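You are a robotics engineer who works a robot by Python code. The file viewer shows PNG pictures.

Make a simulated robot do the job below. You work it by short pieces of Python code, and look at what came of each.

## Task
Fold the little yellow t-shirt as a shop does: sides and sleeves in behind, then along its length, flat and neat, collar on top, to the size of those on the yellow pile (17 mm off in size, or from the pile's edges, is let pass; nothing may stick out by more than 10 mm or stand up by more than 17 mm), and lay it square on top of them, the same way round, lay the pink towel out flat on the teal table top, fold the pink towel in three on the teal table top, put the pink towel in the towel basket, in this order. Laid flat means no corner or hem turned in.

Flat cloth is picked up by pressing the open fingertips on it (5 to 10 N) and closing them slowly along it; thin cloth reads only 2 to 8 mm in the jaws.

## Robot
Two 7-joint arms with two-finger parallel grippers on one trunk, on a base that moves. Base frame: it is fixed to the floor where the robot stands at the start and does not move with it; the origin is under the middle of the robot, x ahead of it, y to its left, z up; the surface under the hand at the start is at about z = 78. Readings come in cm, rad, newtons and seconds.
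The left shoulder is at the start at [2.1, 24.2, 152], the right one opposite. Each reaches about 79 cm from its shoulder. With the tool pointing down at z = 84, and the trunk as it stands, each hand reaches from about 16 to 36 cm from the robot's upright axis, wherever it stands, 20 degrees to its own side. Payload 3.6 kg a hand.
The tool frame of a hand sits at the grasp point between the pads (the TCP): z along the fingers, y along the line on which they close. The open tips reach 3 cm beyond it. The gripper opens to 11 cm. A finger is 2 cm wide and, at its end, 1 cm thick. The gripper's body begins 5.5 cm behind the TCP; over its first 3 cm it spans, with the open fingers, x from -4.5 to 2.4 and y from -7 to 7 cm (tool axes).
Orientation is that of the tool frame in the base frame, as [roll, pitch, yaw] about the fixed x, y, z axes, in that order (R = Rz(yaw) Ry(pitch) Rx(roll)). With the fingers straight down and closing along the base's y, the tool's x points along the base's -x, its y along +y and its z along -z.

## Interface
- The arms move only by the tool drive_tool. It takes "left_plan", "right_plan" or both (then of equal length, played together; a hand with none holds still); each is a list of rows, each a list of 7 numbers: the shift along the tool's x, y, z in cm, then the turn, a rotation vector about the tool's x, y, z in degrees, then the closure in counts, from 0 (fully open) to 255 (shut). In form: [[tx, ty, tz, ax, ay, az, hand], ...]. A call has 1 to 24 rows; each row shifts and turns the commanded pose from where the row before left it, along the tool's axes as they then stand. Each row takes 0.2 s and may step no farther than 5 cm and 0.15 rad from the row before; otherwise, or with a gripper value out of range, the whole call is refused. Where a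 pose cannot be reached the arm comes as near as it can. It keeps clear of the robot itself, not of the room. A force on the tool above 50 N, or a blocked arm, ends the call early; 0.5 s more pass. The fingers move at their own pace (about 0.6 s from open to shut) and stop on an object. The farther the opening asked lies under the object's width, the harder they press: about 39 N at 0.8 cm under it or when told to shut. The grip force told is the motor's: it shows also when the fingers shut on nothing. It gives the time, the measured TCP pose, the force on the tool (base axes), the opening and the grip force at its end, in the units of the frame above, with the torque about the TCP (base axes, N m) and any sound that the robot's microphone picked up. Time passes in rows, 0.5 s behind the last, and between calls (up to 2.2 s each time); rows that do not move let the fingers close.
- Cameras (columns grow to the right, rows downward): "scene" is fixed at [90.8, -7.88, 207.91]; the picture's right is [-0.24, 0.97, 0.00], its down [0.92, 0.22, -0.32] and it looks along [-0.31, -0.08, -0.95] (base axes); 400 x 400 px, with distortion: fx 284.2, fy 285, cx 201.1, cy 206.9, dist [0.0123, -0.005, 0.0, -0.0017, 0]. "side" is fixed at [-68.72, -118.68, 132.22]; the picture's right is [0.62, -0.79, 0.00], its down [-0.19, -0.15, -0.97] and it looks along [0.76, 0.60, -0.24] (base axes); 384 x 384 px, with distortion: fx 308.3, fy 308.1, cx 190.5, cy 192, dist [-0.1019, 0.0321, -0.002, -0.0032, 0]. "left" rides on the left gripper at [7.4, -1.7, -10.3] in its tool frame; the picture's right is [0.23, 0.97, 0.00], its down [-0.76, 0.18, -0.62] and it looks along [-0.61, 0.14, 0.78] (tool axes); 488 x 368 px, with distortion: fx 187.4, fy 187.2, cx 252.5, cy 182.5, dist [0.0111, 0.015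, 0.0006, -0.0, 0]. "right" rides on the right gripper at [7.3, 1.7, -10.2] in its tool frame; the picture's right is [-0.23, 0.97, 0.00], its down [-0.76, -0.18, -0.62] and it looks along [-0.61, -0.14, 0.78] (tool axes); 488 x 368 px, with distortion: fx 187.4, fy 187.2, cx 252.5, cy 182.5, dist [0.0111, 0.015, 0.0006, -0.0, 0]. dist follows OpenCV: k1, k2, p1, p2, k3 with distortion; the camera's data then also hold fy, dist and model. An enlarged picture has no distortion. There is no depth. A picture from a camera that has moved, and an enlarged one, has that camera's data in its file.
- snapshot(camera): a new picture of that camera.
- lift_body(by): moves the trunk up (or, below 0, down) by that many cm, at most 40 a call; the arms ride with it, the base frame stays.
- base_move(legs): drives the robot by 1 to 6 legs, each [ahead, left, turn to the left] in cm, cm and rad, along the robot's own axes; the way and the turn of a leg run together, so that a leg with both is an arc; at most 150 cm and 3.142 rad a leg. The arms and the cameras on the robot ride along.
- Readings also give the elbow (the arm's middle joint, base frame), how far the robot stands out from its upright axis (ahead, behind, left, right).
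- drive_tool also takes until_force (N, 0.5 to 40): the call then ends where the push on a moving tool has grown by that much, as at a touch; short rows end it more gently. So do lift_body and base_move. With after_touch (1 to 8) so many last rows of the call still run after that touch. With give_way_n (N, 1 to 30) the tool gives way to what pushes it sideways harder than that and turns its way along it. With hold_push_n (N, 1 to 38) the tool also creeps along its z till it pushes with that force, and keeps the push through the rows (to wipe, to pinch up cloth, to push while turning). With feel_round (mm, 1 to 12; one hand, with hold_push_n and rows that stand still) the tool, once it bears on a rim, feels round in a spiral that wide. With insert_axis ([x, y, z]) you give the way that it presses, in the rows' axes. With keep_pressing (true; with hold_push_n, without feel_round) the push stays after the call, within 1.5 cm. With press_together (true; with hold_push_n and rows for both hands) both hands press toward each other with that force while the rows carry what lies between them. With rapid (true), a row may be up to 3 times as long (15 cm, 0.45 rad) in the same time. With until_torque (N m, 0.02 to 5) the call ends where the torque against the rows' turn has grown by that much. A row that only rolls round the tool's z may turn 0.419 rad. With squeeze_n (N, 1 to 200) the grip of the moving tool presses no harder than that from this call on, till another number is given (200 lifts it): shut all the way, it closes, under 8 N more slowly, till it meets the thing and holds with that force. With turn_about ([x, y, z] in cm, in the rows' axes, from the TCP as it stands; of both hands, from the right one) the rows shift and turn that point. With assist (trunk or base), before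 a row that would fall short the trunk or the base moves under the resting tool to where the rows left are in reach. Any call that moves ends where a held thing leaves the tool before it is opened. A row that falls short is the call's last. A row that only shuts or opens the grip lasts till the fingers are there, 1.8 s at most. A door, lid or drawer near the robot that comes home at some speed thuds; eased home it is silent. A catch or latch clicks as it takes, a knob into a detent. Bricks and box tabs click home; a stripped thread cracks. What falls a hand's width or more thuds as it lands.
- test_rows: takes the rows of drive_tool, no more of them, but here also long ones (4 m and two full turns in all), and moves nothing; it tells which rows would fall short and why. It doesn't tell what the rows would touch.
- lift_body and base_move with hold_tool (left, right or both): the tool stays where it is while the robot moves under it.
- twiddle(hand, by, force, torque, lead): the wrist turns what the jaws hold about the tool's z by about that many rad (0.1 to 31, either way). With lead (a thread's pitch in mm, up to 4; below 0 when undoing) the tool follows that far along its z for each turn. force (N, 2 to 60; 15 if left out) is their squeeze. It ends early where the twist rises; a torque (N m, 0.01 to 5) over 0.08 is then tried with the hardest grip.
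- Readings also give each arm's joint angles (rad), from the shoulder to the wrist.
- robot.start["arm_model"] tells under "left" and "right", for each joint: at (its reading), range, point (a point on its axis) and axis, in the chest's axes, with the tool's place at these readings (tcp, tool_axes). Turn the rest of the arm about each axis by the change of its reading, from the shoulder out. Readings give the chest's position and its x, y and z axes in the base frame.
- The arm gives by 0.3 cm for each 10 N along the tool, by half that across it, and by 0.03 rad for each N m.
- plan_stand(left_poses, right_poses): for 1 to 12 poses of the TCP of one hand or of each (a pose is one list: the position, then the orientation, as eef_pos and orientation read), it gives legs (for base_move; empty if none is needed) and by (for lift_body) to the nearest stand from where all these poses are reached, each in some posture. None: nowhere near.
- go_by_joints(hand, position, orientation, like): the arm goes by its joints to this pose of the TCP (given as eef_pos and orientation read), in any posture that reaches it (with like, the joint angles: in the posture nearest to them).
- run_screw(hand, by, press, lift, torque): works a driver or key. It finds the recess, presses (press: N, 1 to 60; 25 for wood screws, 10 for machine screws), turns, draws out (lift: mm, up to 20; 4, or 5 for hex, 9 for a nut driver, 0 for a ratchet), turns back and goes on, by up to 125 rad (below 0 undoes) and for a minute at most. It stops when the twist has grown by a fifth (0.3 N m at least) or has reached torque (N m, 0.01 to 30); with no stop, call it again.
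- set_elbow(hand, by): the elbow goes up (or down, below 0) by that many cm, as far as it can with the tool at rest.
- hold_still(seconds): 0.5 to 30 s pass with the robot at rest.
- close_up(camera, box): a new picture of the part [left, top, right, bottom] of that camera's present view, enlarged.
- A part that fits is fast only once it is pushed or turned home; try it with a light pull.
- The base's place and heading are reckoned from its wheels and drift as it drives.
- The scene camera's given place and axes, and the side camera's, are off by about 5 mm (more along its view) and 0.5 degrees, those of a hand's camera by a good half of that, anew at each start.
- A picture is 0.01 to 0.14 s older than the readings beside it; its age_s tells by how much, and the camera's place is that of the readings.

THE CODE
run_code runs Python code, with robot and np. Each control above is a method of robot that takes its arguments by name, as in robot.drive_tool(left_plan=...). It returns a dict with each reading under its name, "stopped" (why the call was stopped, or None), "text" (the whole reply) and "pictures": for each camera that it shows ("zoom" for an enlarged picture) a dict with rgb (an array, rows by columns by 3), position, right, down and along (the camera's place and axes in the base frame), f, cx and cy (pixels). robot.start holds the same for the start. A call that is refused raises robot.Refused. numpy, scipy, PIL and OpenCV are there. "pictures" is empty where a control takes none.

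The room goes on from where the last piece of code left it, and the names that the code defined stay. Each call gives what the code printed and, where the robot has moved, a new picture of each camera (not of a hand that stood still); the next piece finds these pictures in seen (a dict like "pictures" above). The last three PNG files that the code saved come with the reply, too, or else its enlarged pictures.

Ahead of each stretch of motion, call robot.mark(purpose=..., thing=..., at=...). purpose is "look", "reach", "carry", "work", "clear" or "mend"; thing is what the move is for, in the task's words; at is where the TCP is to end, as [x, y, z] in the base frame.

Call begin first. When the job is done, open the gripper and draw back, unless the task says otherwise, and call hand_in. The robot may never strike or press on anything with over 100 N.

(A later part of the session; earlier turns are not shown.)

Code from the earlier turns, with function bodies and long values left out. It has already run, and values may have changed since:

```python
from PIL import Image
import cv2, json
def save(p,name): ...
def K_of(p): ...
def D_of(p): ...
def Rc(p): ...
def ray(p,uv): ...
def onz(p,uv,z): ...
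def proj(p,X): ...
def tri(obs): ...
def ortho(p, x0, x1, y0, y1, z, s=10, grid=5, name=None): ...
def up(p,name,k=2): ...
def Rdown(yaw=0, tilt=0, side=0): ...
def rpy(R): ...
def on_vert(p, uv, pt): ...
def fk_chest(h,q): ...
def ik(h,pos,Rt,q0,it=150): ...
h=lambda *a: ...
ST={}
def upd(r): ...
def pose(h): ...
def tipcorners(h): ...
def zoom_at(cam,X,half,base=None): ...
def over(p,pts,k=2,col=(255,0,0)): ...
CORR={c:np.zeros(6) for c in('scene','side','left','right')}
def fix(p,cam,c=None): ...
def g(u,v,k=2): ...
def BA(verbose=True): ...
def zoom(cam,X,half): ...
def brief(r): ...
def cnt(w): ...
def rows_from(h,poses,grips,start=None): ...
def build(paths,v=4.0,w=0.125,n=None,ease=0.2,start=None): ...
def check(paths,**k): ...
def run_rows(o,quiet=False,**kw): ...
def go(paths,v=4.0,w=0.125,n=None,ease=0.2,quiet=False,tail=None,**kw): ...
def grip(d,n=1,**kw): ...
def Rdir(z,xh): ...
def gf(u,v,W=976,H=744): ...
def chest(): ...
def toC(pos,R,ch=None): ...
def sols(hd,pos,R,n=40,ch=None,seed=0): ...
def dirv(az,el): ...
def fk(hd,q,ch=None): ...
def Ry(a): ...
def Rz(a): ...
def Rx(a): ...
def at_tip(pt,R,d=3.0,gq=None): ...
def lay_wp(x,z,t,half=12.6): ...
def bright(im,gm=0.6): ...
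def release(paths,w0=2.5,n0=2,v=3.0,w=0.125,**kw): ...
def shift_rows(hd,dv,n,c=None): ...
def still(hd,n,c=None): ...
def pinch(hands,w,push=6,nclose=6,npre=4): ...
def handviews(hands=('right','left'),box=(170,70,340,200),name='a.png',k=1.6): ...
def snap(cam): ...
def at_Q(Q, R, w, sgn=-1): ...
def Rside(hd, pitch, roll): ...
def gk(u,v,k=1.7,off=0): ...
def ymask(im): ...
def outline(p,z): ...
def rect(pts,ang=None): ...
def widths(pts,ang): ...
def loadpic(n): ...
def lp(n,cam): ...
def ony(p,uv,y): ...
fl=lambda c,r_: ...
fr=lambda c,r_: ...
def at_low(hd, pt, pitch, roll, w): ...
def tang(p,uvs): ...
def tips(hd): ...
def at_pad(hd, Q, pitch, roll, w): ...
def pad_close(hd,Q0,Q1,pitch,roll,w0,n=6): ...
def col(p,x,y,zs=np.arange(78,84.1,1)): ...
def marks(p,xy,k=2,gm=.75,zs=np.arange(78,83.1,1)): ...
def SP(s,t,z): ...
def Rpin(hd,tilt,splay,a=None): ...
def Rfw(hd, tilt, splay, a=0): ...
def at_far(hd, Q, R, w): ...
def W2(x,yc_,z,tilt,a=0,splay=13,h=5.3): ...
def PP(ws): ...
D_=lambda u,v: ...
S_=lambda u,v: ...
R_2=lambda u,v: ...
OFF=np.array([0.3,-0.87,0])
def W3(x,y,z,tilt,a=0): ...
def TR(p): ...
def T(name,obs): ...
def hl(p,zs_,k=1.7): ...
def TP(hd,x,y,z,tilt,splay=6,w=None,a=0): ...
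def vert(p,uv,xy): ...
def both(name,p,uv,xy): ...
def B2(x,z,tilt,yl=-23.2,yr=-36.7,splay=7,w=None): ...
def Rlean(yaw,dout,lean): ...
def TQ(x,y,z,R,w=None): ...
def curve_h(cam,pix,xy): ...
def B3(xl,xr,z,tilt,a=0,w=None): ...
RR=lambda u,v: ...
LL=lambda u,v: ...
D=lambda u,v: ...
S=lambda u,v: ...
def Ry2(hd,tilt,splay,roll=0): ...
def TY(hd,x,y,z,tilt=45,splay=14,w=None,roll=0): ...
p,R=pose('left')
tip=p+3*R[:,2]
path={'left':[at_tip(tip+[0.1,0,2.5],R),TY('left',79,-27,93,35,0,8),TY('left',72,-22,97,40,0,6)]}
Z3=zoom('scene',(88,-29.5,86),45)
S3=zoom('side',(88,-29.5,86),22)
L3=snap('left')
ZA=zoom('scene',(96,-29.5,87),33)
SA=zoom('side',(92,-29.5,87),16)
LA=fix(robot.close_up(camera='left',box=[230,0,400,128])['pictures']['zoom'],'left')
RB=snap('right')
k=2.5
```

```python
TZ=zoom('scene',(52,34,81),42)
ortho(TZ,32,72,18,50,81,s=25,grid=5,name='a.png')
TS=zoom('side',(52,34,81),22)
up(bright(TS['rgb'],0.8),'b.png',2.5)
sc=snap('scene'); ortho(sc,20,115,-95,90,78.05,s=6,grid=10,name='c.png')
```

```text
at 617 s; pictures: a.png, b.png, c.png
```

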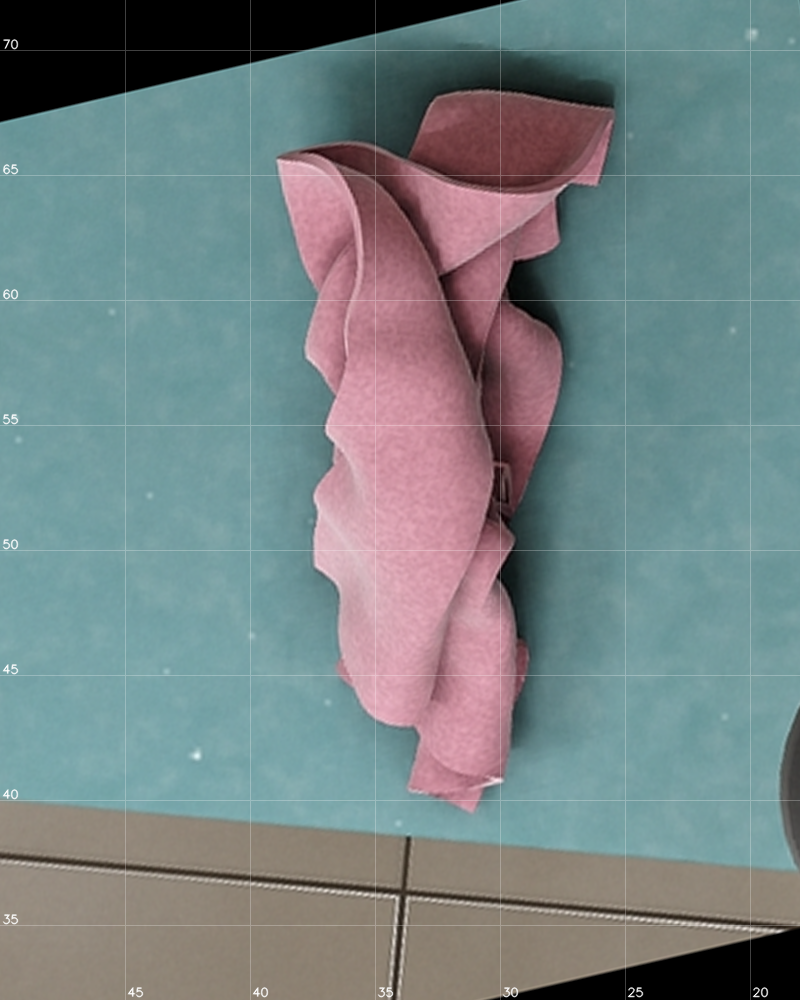

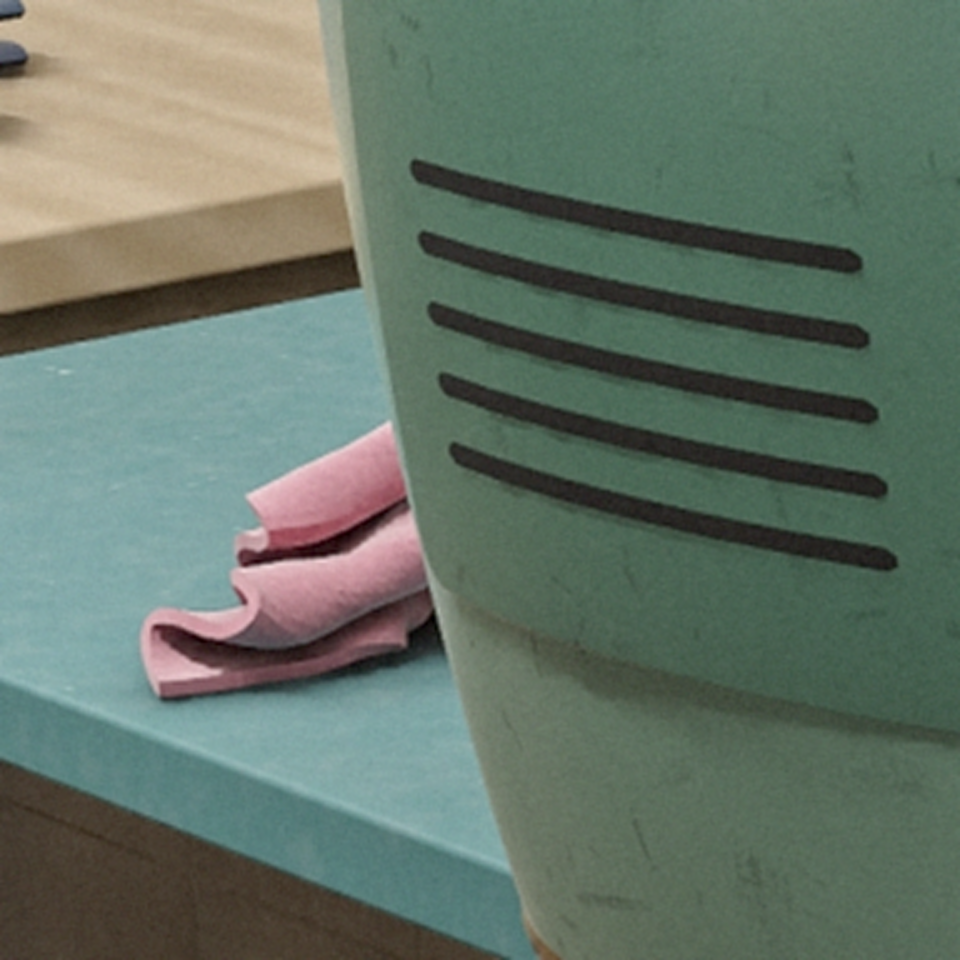

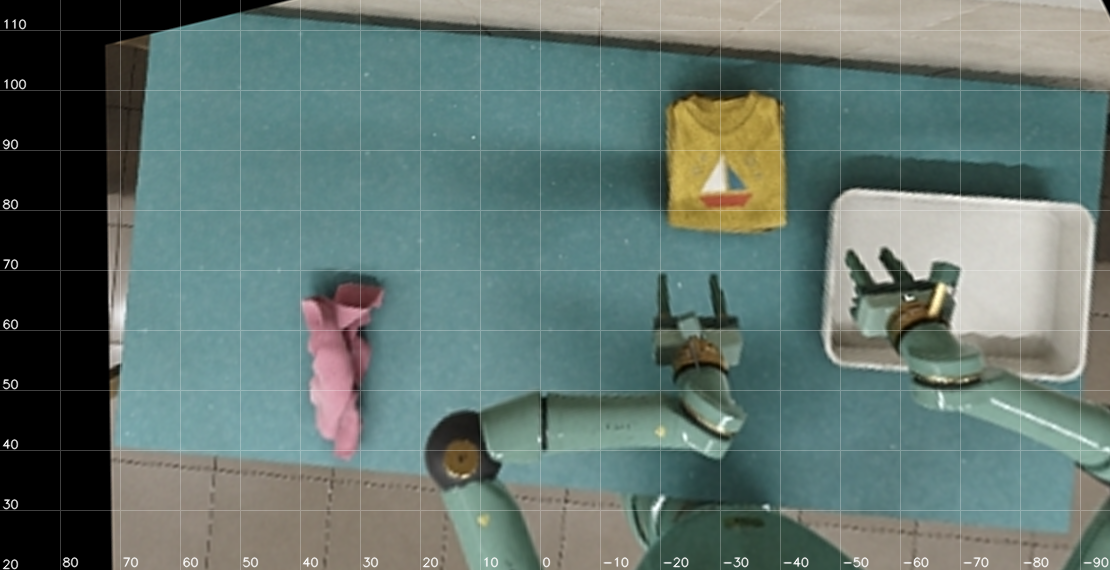

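```python
robot.mark(purpose='reach',thing='pink towel',at=[63,38,99])
r=robot.base_move(legs=[[-7,60,0]]); brief(r)
print([l for l in r['text'].split('\n') if l.startswith(('robot x','chest','stands'))])
TS=zoom('side',(52,34,81),22)
up(bright(TS['rgb'],0.8),'b.png',2.5)
sc=snap('scene')
Zl=zoom('scene',pose('left')[0],30); Zr=zoom('scene',pose('right')[0],30)
Image.fromarray(np.hstack([over(Zl,tips('left')-OFF,1.5),over(Zr,tips('right')-OFF,1.5)])).save('a.png')
```

```text
stopped=None t=621.1
 left [63.09, 38.54, 99.28] rpy [-180.0, -40.0, 0.0] F [0.0, -0.5, -0.4] w 6.16 gf 0.0
 right [67.62, 14.34, 103.44] rpy [-174.0, -30.0, 0.0] F [0.0, -0.1, -0.2] w 3.79 gf 0.0
['robot x, y, heading: [13.93, 30.38, 0.006]', 'stands out: [57.0, 31.0, 43.0, 50.0]', 'chest position: [17.81, 29.88, 121.9]', 'chest axes: [[0.9927, 0.0034, -0.1202], [-0.0033, 1.0, 0.0007], [0.1202, -0.0003, 0.9927]]']
at 621 s; pictures: scene, right, left, side, b.png, a.png
```

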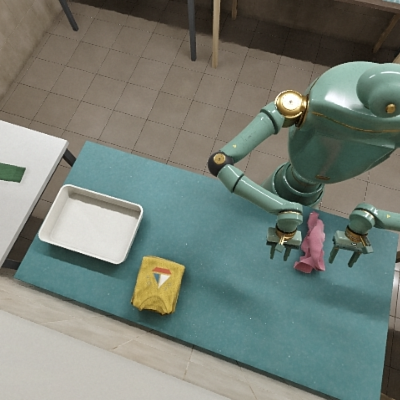

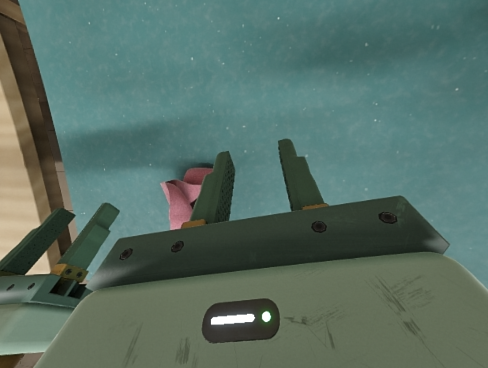

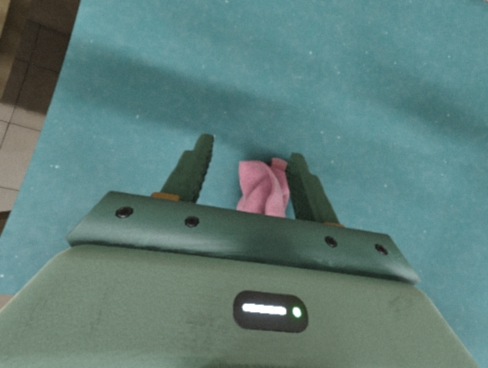

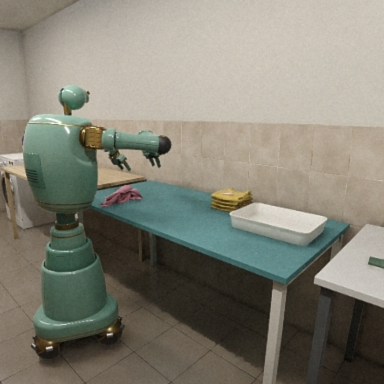

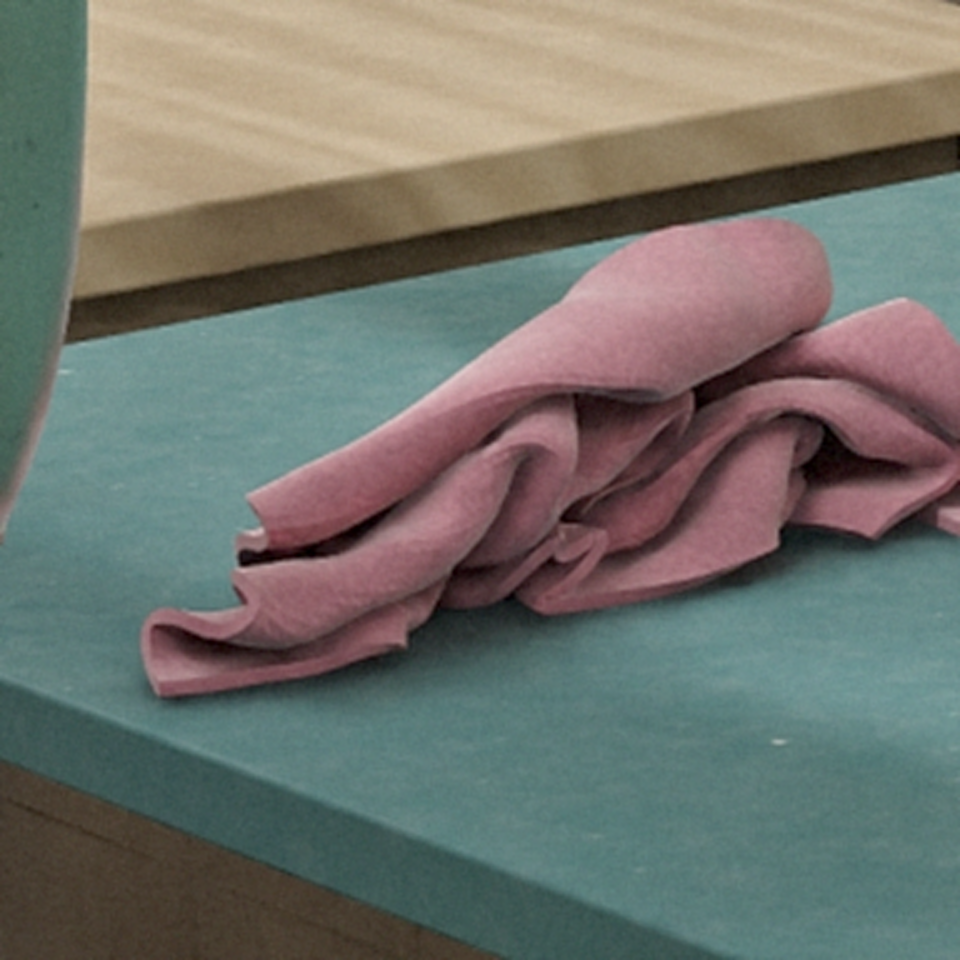

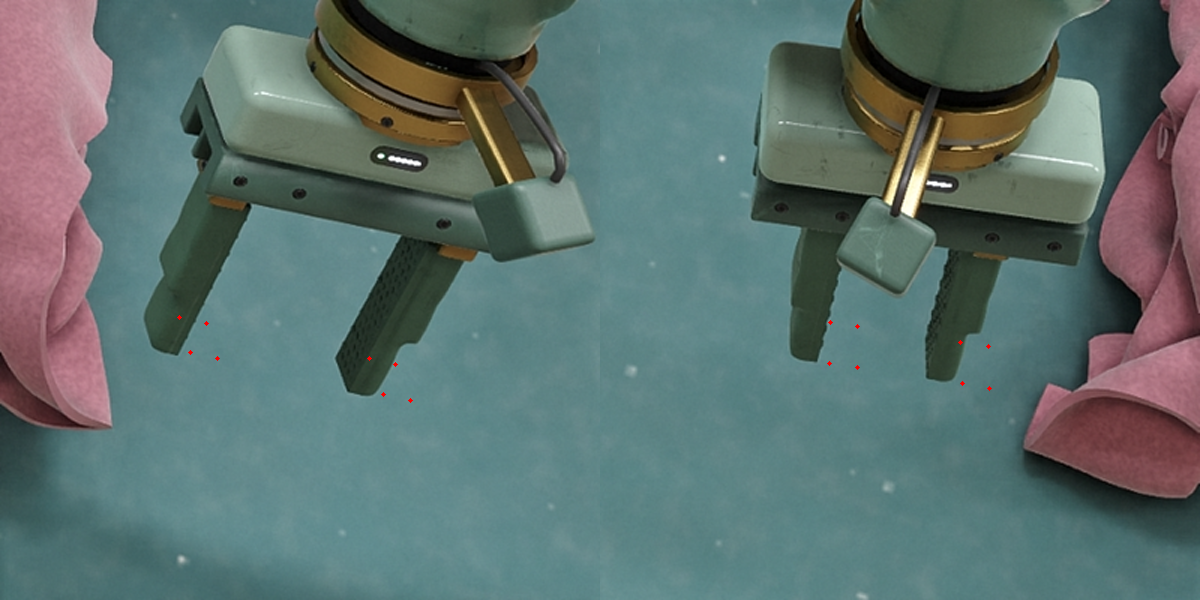

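```python
def hp(im):
    gr=im.astype(np.float32).mean(2); a=cv2.GaussianBlur(gr,(0,0),2.0)-cv2.GaussianBlur(gr,(0,0),10); return np.clip(a,-3,None)
def odo(hd,x0,x1,y0,y1,m=3,s=10,Zs=None):
    ph=snap(hd); 
    Zs=Zs or zoom('scene',((x0+x1)/2,(y0+y1)/2,78.05),55)
    A=hp(ortho(Zs,x0-m,x1+m,y0-m,y1+m,78.05,s=s,grid=0)); B=hp(ortho(ph,x0,x1,y0,y1,78.05,s=s,grid=0))
    c=cv2.matchTemplate(A,B,cv2.TM_CCOEFF_NORMED); _,mx,_,loc=cv2.minMaxLoc(c)
    dx=(loc[1]/s-m); dy=(loc[0]/s-m)
    print(hd,'OFF est',round(dx,2),round(dy,2),'score',round(mx,2))
    return A,B
A,B=odo('left',78,98,25,48); A2,B2_=odo('right',74,96,2,26)
nrm=lambda a:np.clip(a*12+60,0,255).astype(np.uint8)
Image.fromarray(np.hstack([nrm(A)[30:-30,30:-30],nrm(B)])).resize((920,400)).save('a.png')
```

```text
left OFF est 0.5 0.4 score 0.29
right OFF est -0.7 0.0 score 0.33
at 621 s; pictures: a.png
```

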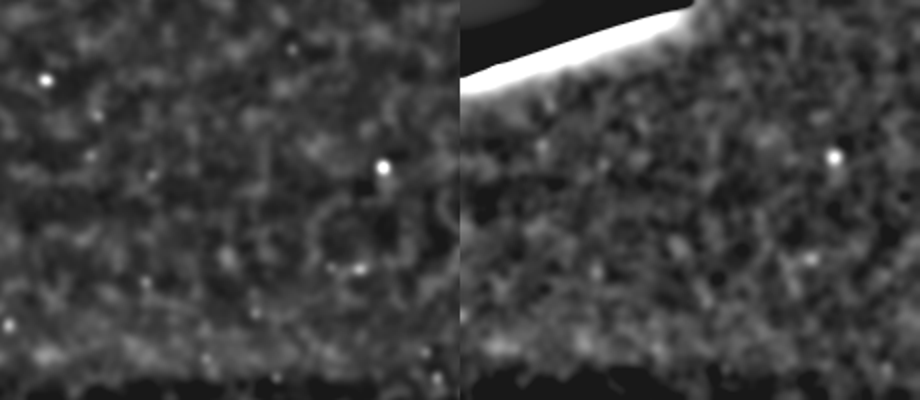

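```python
OFF[:]=[0.1,0.5,0]
T1=zoom('side',(45,32,80),12); T2=zoom('side',(61,31,81),13)
up(bright(np.hstack([T1['rgb'],T2['rgb']]),0.7),'a.png',2.0)
U1=zoom('scene',(46,32,80),22); U2=zoom('scene',(61,32,81),22)
up(bright(np.hstack([U1['rgb'],U2['rgb']]),0.7),'b.png',2.0)
HL=fix(robot.close_up(camera='left',box=[220,145,310,220])['pictures']['zoom'],'left')
HR=fix(robot.close_up(camera='right',box=[140,155,230,230])['pictures']['zoom'],'right')
up(bright(np.hstack([HL['rgb'],HR['rgb']]),0.7),'c.png',1.6)
```

```text
at 621 s; pictures: a.png, b.png, c.png
```

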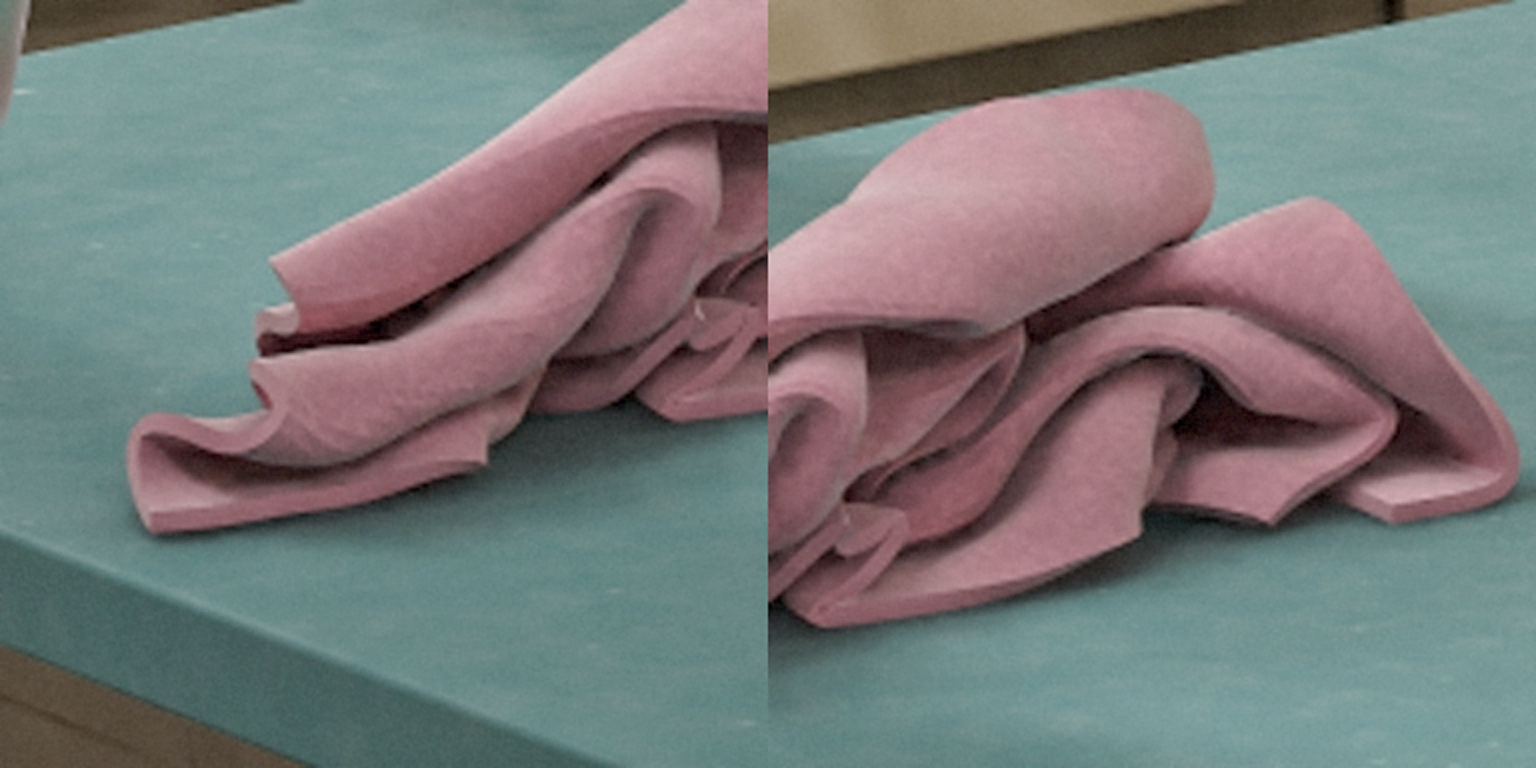

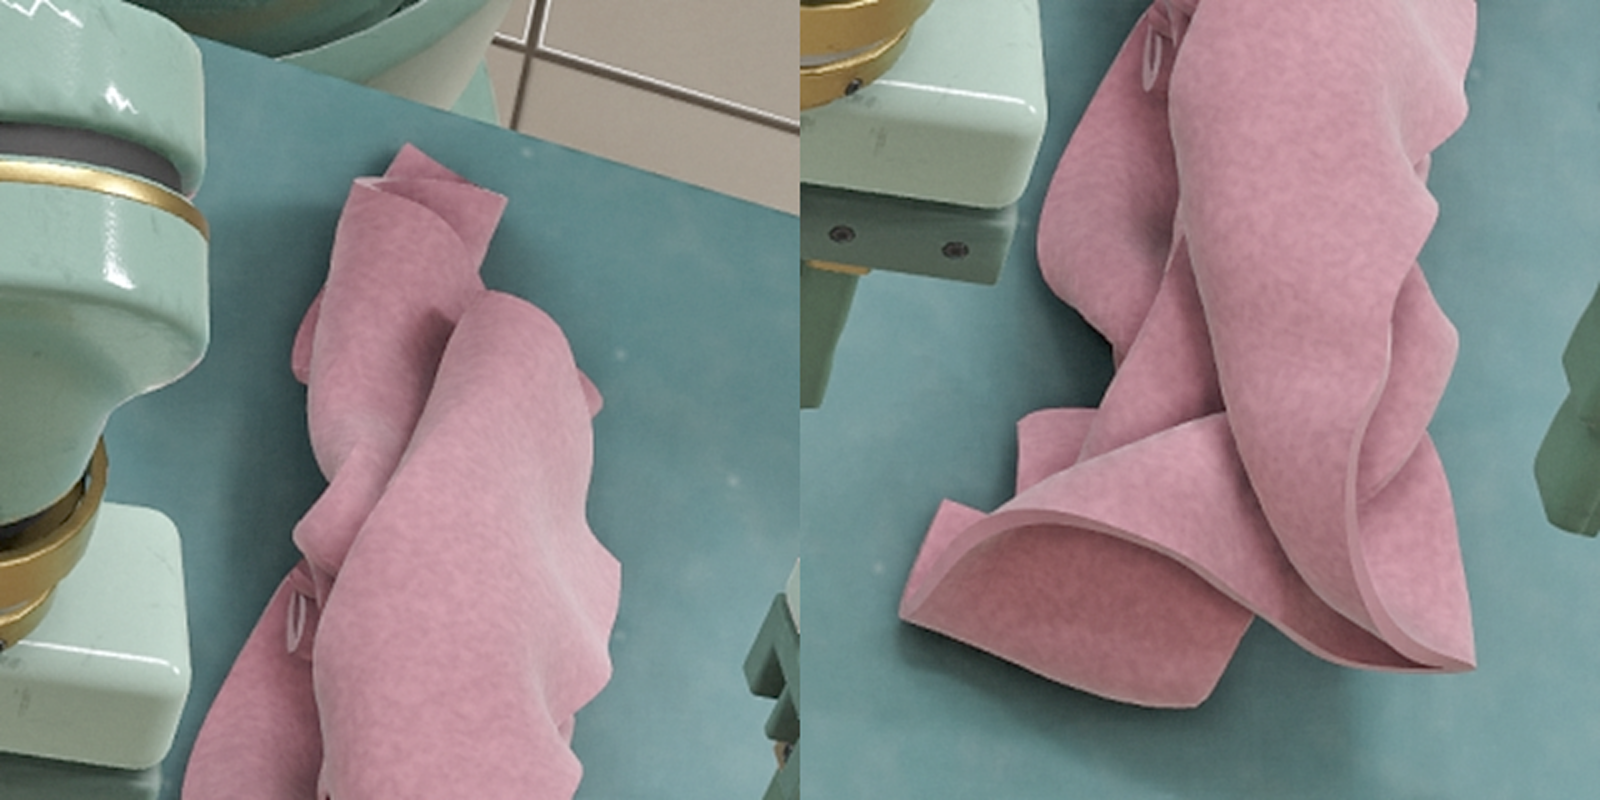

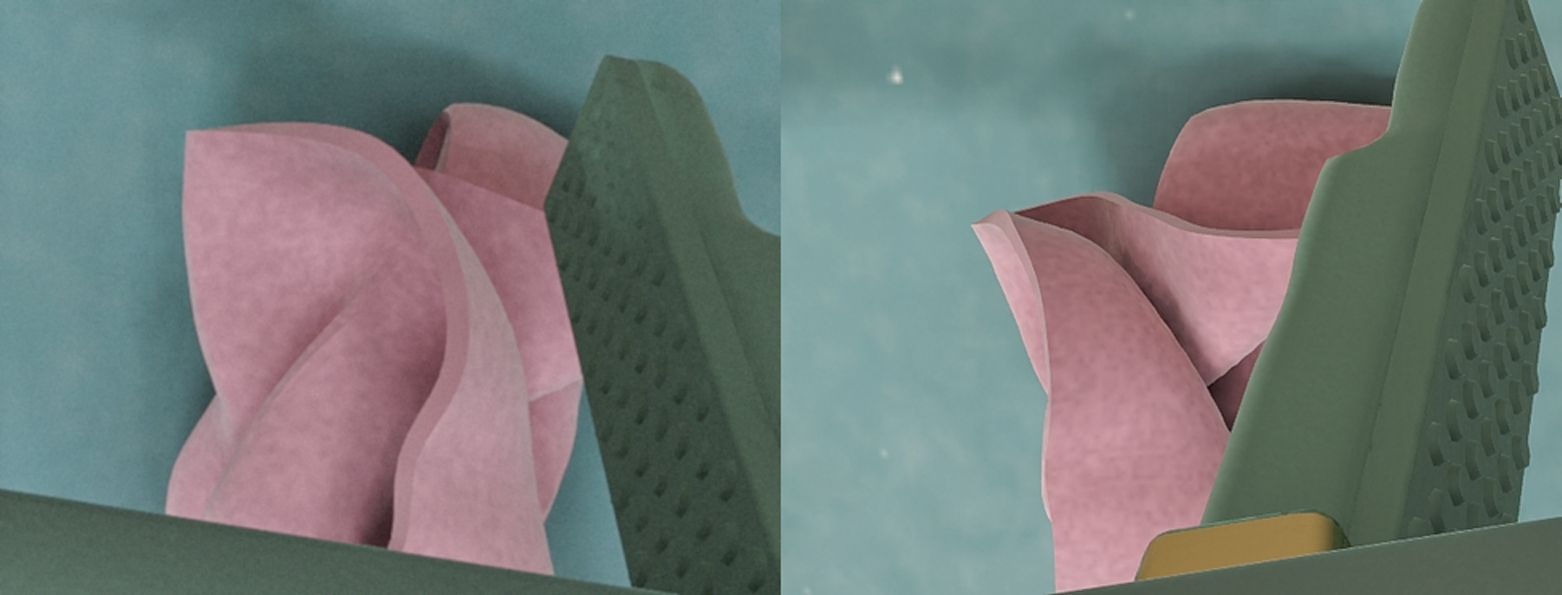

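```python
def s1(u,v): return (T1,g(u,v,2))
def s2(u,v): return (T2,g(u-768,v,2))
def u1(u,v): return (U1,g(u,v,2))
def u2(u,v): return (U2,g(u-800,v,2))
def hl(u,v): return (TR(HL),g(u,v,1.6))
def hr(u,v): return (TR(HR),g(u-780.8,v,1.6))
T('A',[s1(152,513),u1(407,143)])
T('A fold1',[s1(135,430),u1(506,195)])
T('A fold2',[s1(270,415),u1(355,180)])
T('A kink',[s1(487,450),u1(298,378)])
T('top near',[s1(272,260),u1(530,300)])
T('C',[s2(1393,503),u2(945,500)])
T('F1',[s2(1517,460),u2(900,612)])
T('arch',[s2(1312,200),u2(1060,515)])
T('F2',[u2(1475,665),hl(187,130),hr(973,222)])
T('D',[s2(1275,515),u2(1018,422)])
T('B',[s2(825,615),u2(1148,18)])
T('loop tip',[s2(903,525),u2(1150,90)])
T('E',[s2(1142,530),u2(1045,280)])
T('top',[s2(1130,90),u2(1350,500)])
T('bump',[s1(660,190),u1(297,535)])
```

```text
A [38.59 31.8  78.67] [0.02 0.02]
A fold1 [39.89 34.05 79.75] [0.06 0.06]
A fold2 [40.54 30.12 80.55] [0.1 0.1]
A kink [45.55 29.78 78.73] [0.02 0.02]
top near [43.6  34.01 82.58] [0. 0.]
C [64.14 26.82 78.49] [0.04 0.04]
F1 [67.19 25.98 78.96] [0.03 0.03]
arch [64.61 28.38 84.88] [0.78 0.78]
F2 [65.92 38.39 82.02] [0.18 0.45 0.47]
D [61.87 28.27 78.49] [0.11 0.11]
B [50.85 30.27 78.36] [0.1 0.1]
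loop tip [53.09 30.15 79.86] [0.02 0.02]
E [58.24 28.43 78.9 ] [0.05 0.05]
top [63.55 33.79 86.99] [0.27 0.27]
bump [50.7  29.3  83.17] [0.54 0.54]
at 621 s; pictures: none, as the robot has not moved
```

```python
def RT(z,x):
    z=np.array(z,float); z/=np.linalg.norm(z); x=np.array(x,float); x-=z*(x@z); x/=np.linalg.norm(x); return np.c_[x,np.cross(z,x),z]
Rg=RT([-0.05,0.2,-1],[0.63,-0.77,0])
RL=RT([0.45,-0.6,-0.66],[0,0,1])
path={'right':[TQ(67,21,96,Rg,3.4),TQ(66.6,25.2,88,Rg,3.4)],'left':[TQ(62,46,100,RT([0.6,-0.3,-0.74],[0,0,1]),5),TQ(58,48,101,RL,5)]}
check(path)
print(ST['left_joints'] if 'left_joints' in ST else [k for k in ST.keys()])
```

```text
16 rows: every row is in reach
['stopped', 'time_s', 'left_eef_pos', 'left_orientation', 'left_ft_force', 'left_moment', 'left_width', 'left_gripper_force', 'left_joint angles', 'left_elbow', 'right_eef_pos', 'right_orientation', 'right_ft_force', 'right_moment', 'right_width', 'right_gripper_force', 'right_joint angles', 'right_elbow', 'trunk travel left (down, up)', 'robot x, y, heading', 'stands out', 'chest position', 'chest axes', "right joints allow a turn about the tool's z of", 'left_mean force', 'right_mean force', "left joints allow a turn about the tool's z of", 'left_still pressing with']
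at 621 s; pictures: scene, side
```

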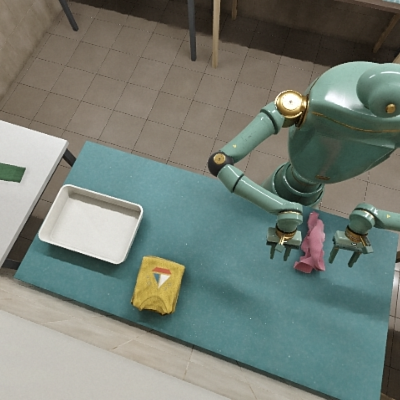

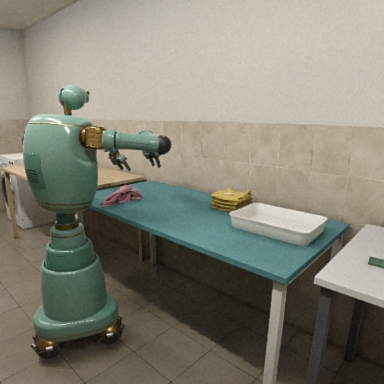

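```python
robot.mark(purpose='reach',thing='pink towel',at=[66.3,27,82.6])
r=go(path)
HR=fix(robot.close_up(camera='right',box=[170,90,340,218])['pictures']['zoom'],'right')
HL=fix(robot.close_up(camera='left',box=[130,40,400,243])['pictures']['zoom'],'left')
up(bright(HR['rgb'],0.75),'a.png',2); up(bright(HL['rgb'],0.75),'b.png',2)
T2=zoom('side',(64,28,83),14); Image.fromarray(bright(over(T2,tips('right')-OFF,2),0.75)).save('c.png')
```

```text
> left joints allow a turn about the tool's z of: [0.0, -5.76] | right joints allow a turn about the tool's z of: [4.363, -2.269]
stopped=None t=624.7
 left [56.77, 50.4, 103.03] rpy [180.0, -49.0, -53.0] F [0.3, 0.0, -0.7] w 5.15 gf 0.0
 right [66.81, 25.17, 90.94] rpy [-175.0, 10.0, -50.0] F [-0.1, 0.0, 0.0] w 3.49 gf 0.1
at 625 s; pictures: scene, right, left, side, a.png, b.png, c.png
```

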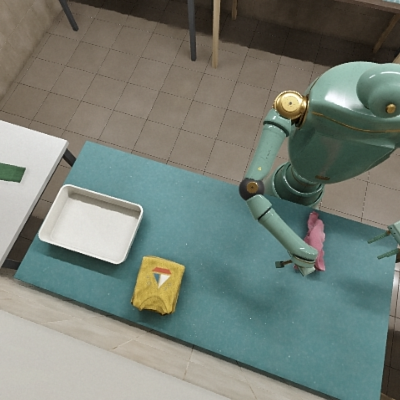

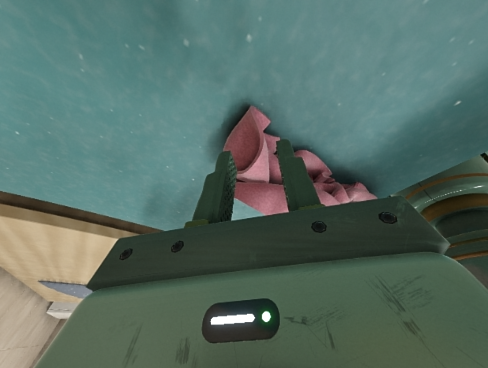

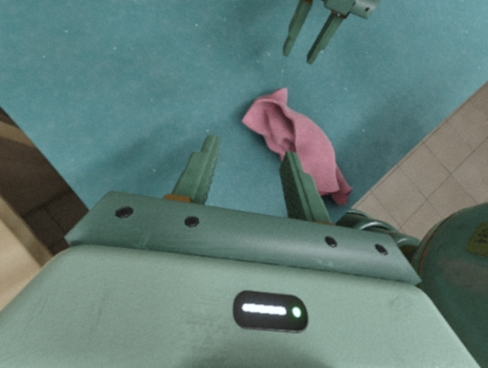

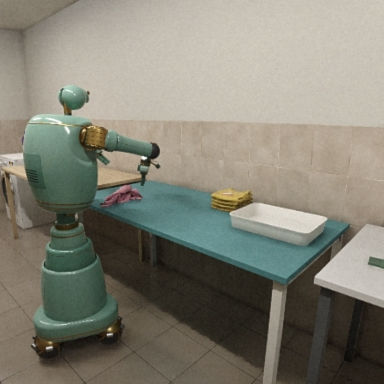

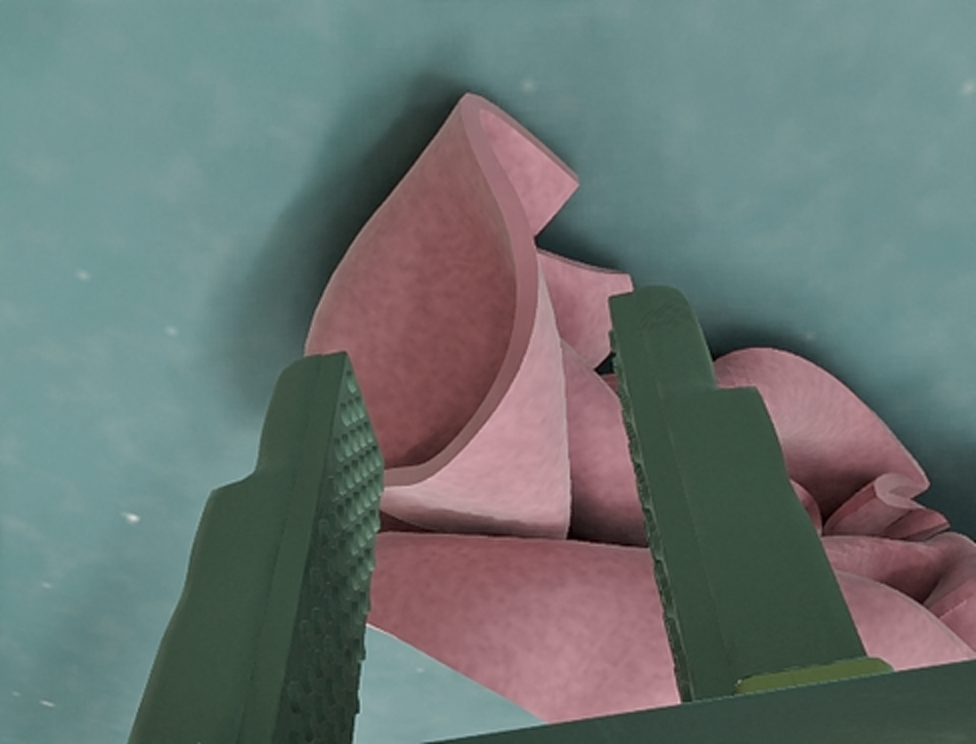

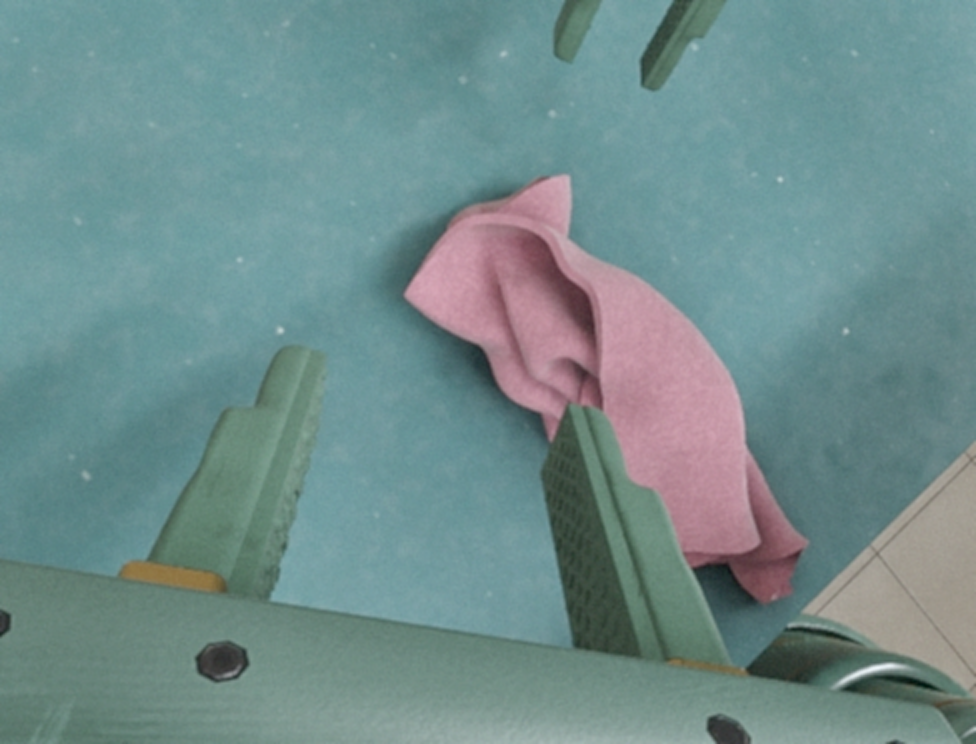

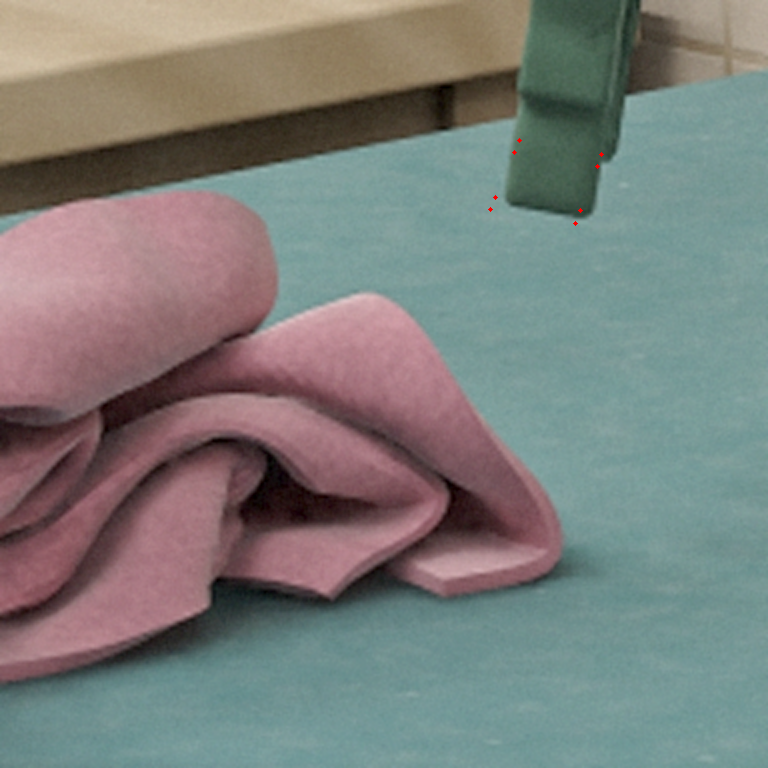

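```python
H=TR(HR)
print('C',onz(H,g(578,185),78.5),'F1',onz(H,g(468,95),79.0),'D',onz(H,g(630,277),78.5))
# hem: match hand-cam hem pixels with side-cam hem polyline
side_hem=np.array([(555,530),(545,500),(505,450),(475,410),(440,360),(410,315),(380,297)],float)
pts=np.vstack([np.linspace(side_hem[i],side_hem[i+1],20) for i in range(len(side_hem)-1)])
for uv in [(478,135),(500,185),(520,235),(527,290),(518,350),(490,410),(445,462)]:
    best=min(((tri([(H,g(*uv)),(T2,g(*q))])) for q in pts),key=lambda t:max(t[1]))
    print(uv,best[0].round(2),np.round(best[1],2))
```

```text
C [63.13466317 27.11125559 78.5       ] F1 [66.27136543 26.13983776 79.        ] D [60.81971101 28.62590012 78.5       ]
(478, 135) [66.09 25.9  80.77] [0.02 0.02]
(500, 185) [65.49 26.12 81.67] [0.01 0.01]
(520, 235) [64.93 26.35 82.59] [0. 0.]
(527, 290) [64.55 26.76 83.51] [0. 0.]
(518, 350) [64.37 27.42 84.4 ] [0.01 0.01]
(490, 410) [64.37 28.5  84.96] [0. 0.]
(445, 462) [64.79 29.61 85.1 ] [0.33 0.33]
at 625 s; pictures: none, as the robot has not moved
```

```python
Zr=zoom('scene',pose('right')[0],25)
HLf=fix(robot.close_up(camera='left',box=[260,0,360,75])['pictures']['zoom'],'left')
a=over(HR,tips('right'),1.5); b=over(Zr,tips('right')-OFF,1.5); c=over(HLf,tips('right'),1.5)
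Image.fromarray(bright(a,0.75)).save('a.png'); Image.fromarray(bright(b,0.75)).save('b.png'); Image.fromarray(bright(c,0.75)).save('c.png')
```

```text
at 625 s; pictures: a.png, b.png, c.png
```

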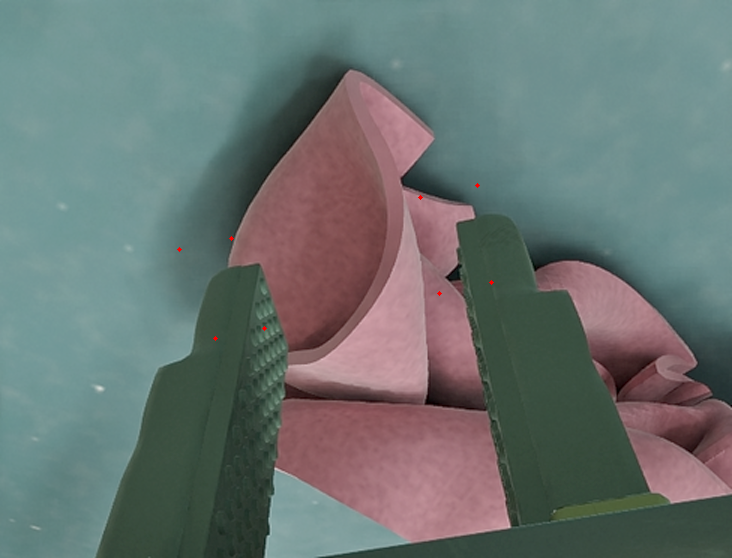

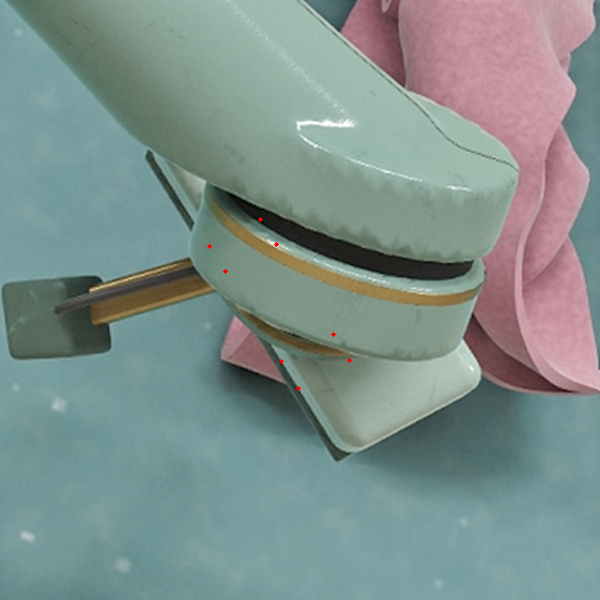

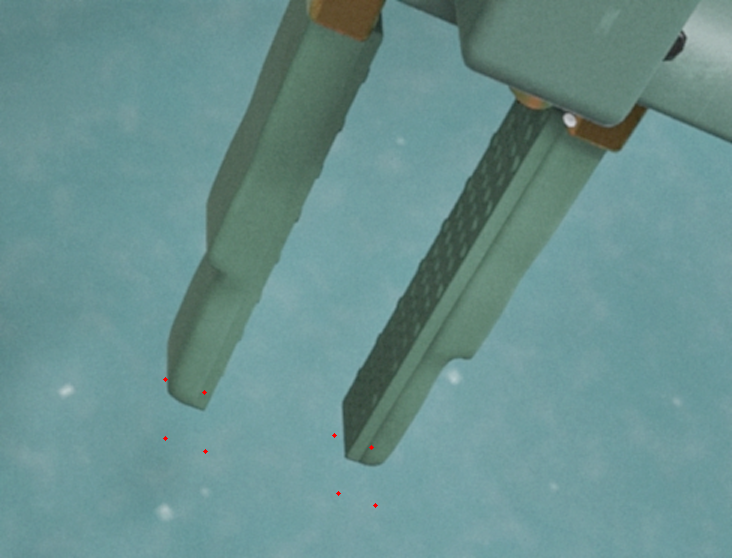

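```python
print({k:np.round(v,4) for k,v in CORR.items()})
rawR=robot.close_up(camera='right',box=[170,90,340,218])['pictures']['zoom']; rawL=robot.close_up(camera='left',box=[170,90,340,218])['pictures']['zoom']
Image.fromarray(bright(np.hstack([over(rawR,tips('right'),1.5),over(fix(rawR,'right'),tips('right'),1.5)]),0.75)).save('a.png')
Image.fromarray(bright(np.hstack([over(rawL,tips('left'),1.5),over(fix(rawL,'left'),tips('left'),1.5)]),0.75)).save('b.png')
H=TR(rawR); print('C',onz(H,g(578,185),78.5),'F1',onz(H,g(468,95),79.0),'D',onz(H,g(630,277),78.5))
```

```text
{'scene': array([ 0.0008,  0.0135, -0.0108, -0.5315, -0.0562,  0.1115]), 'side': array([-0.0002, -0.0073, -0.0029,  0.0939,  0.1873,  0.0896]), 'left': array([-4.90e-03,  2.00e-04, -3.70e-03,  3.46e-02, -3.35e-01, -9.77e-02]), 'right': array([ 0.0017, -0.0043, -0.0005,  0.2134,  0.126 , -0.0662])}
C [63.50373818 27.11960581 78.5       ] F1 [66.61131409 26.14960455 79.        ] D [61.21395027 28.62513927 78.5       ]
at 625 s; pictures: a.png, b.png
```

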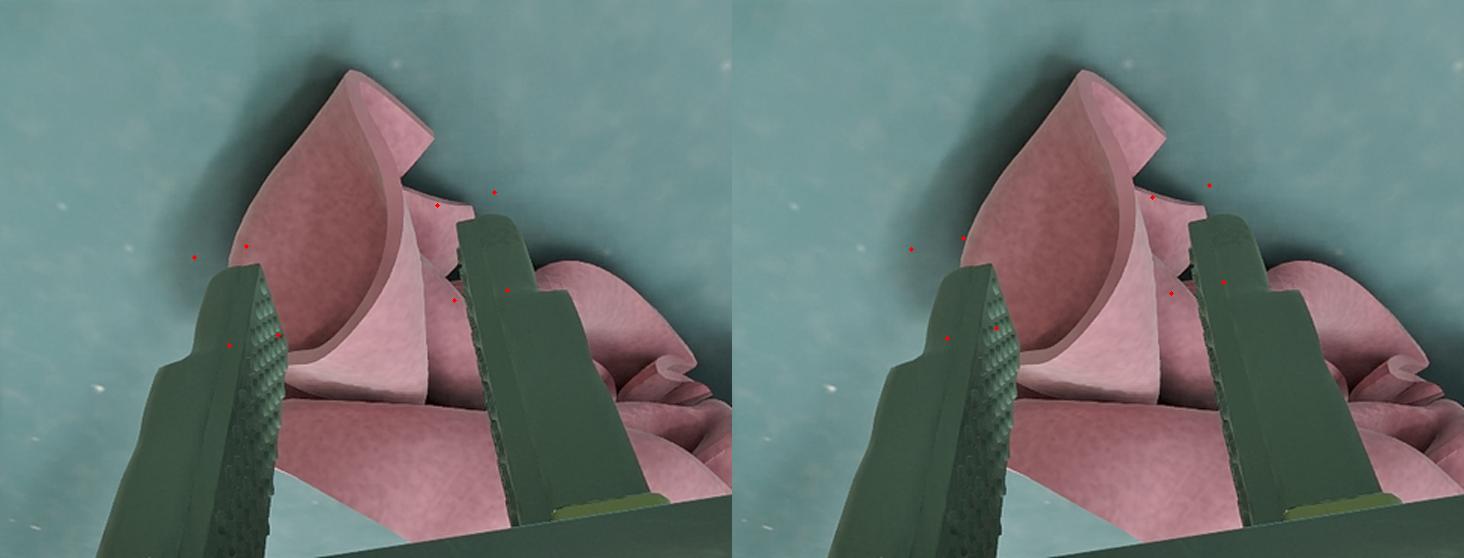

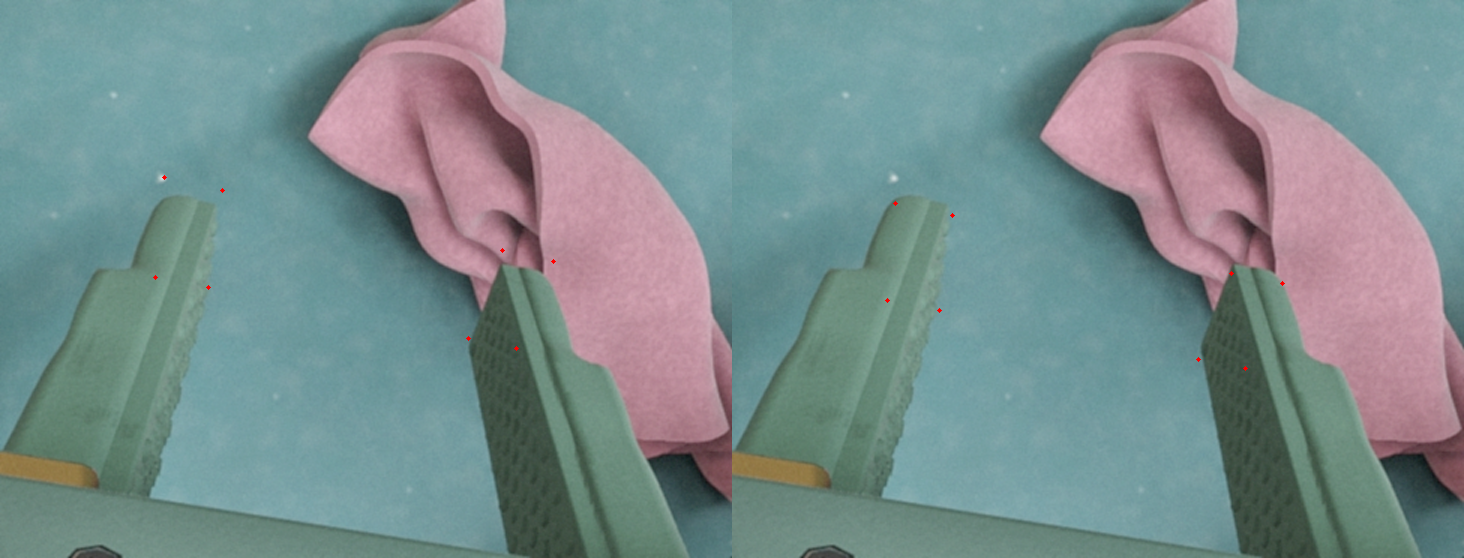

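```python
CORR_R_old=CORR['right'].copy()
CORR['right']=CORR_R_old+np.array([0,0,0,-0.59,-0.55,0])
HR=fix(rawR,'right'); H=TR(HR)
print('C',onz(H,g(578,185),78.5),'F1',onz(H,g(468,95),79.0),'D',onz(H,g(630,277),78.5))
for uv in [(478,135),(500,185),(520,235),(527,290),(518,350),(490,410)]:
    best=min(((tri([(H,g(*uv)),(T2,g(*q))])) for q in pts),key=lambda t:max(t[1]))
    print(uv,best[0].round(2),np.round(best[1],2))
p,R=pose('right')
tgt=TQ(66.25,26.9,79.9,Rg,3.4)
tp=np.array([tgt[0]+Rg@np.array([dx,s*dy,3]) for s in(1,-1) for dy in(1.7,2.7) for dx in(-1,1)])
print((tp-OFF).round(1))
Image.fromarray(bright(over(HR,np.vstack([tips('right'),tp]),2),0.75)).save('a.png')
```

```text
C [63.96988796 26.85527219 78.5       ] F1 [67.04965526 25.89746132 79.        ] D [61.6982995  28.34154439 78.5       ]
(478, 135) [66.74 26.   80.05] [0.01 0.01]
(500, 185) [66.12 26.23 80.99] [0. 0.]
(520, 235) [65.54 26.47 81.91] [0. 0.]
(527, 290) [65.15 26.9  82.8 ] [0.02 0.02]
(518, 350) [64.97 27.58 83.69] [0.01 0.01]
(490, 410) [65.04 28.51 84.51] [0.02 0.02]
[[64.3 26.6 79.9]
 [65.6 25.1 79.6]
 [63.5 25.9 79.8]
 [64.8 24.4 79.5]
 [66.9 28.7 80.2]
 [68.2 27.2 79.9]
 [67.7 29.4 80.3]
 [69.  27.9 80. ]]
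at 625 s; pictures: a.png
```

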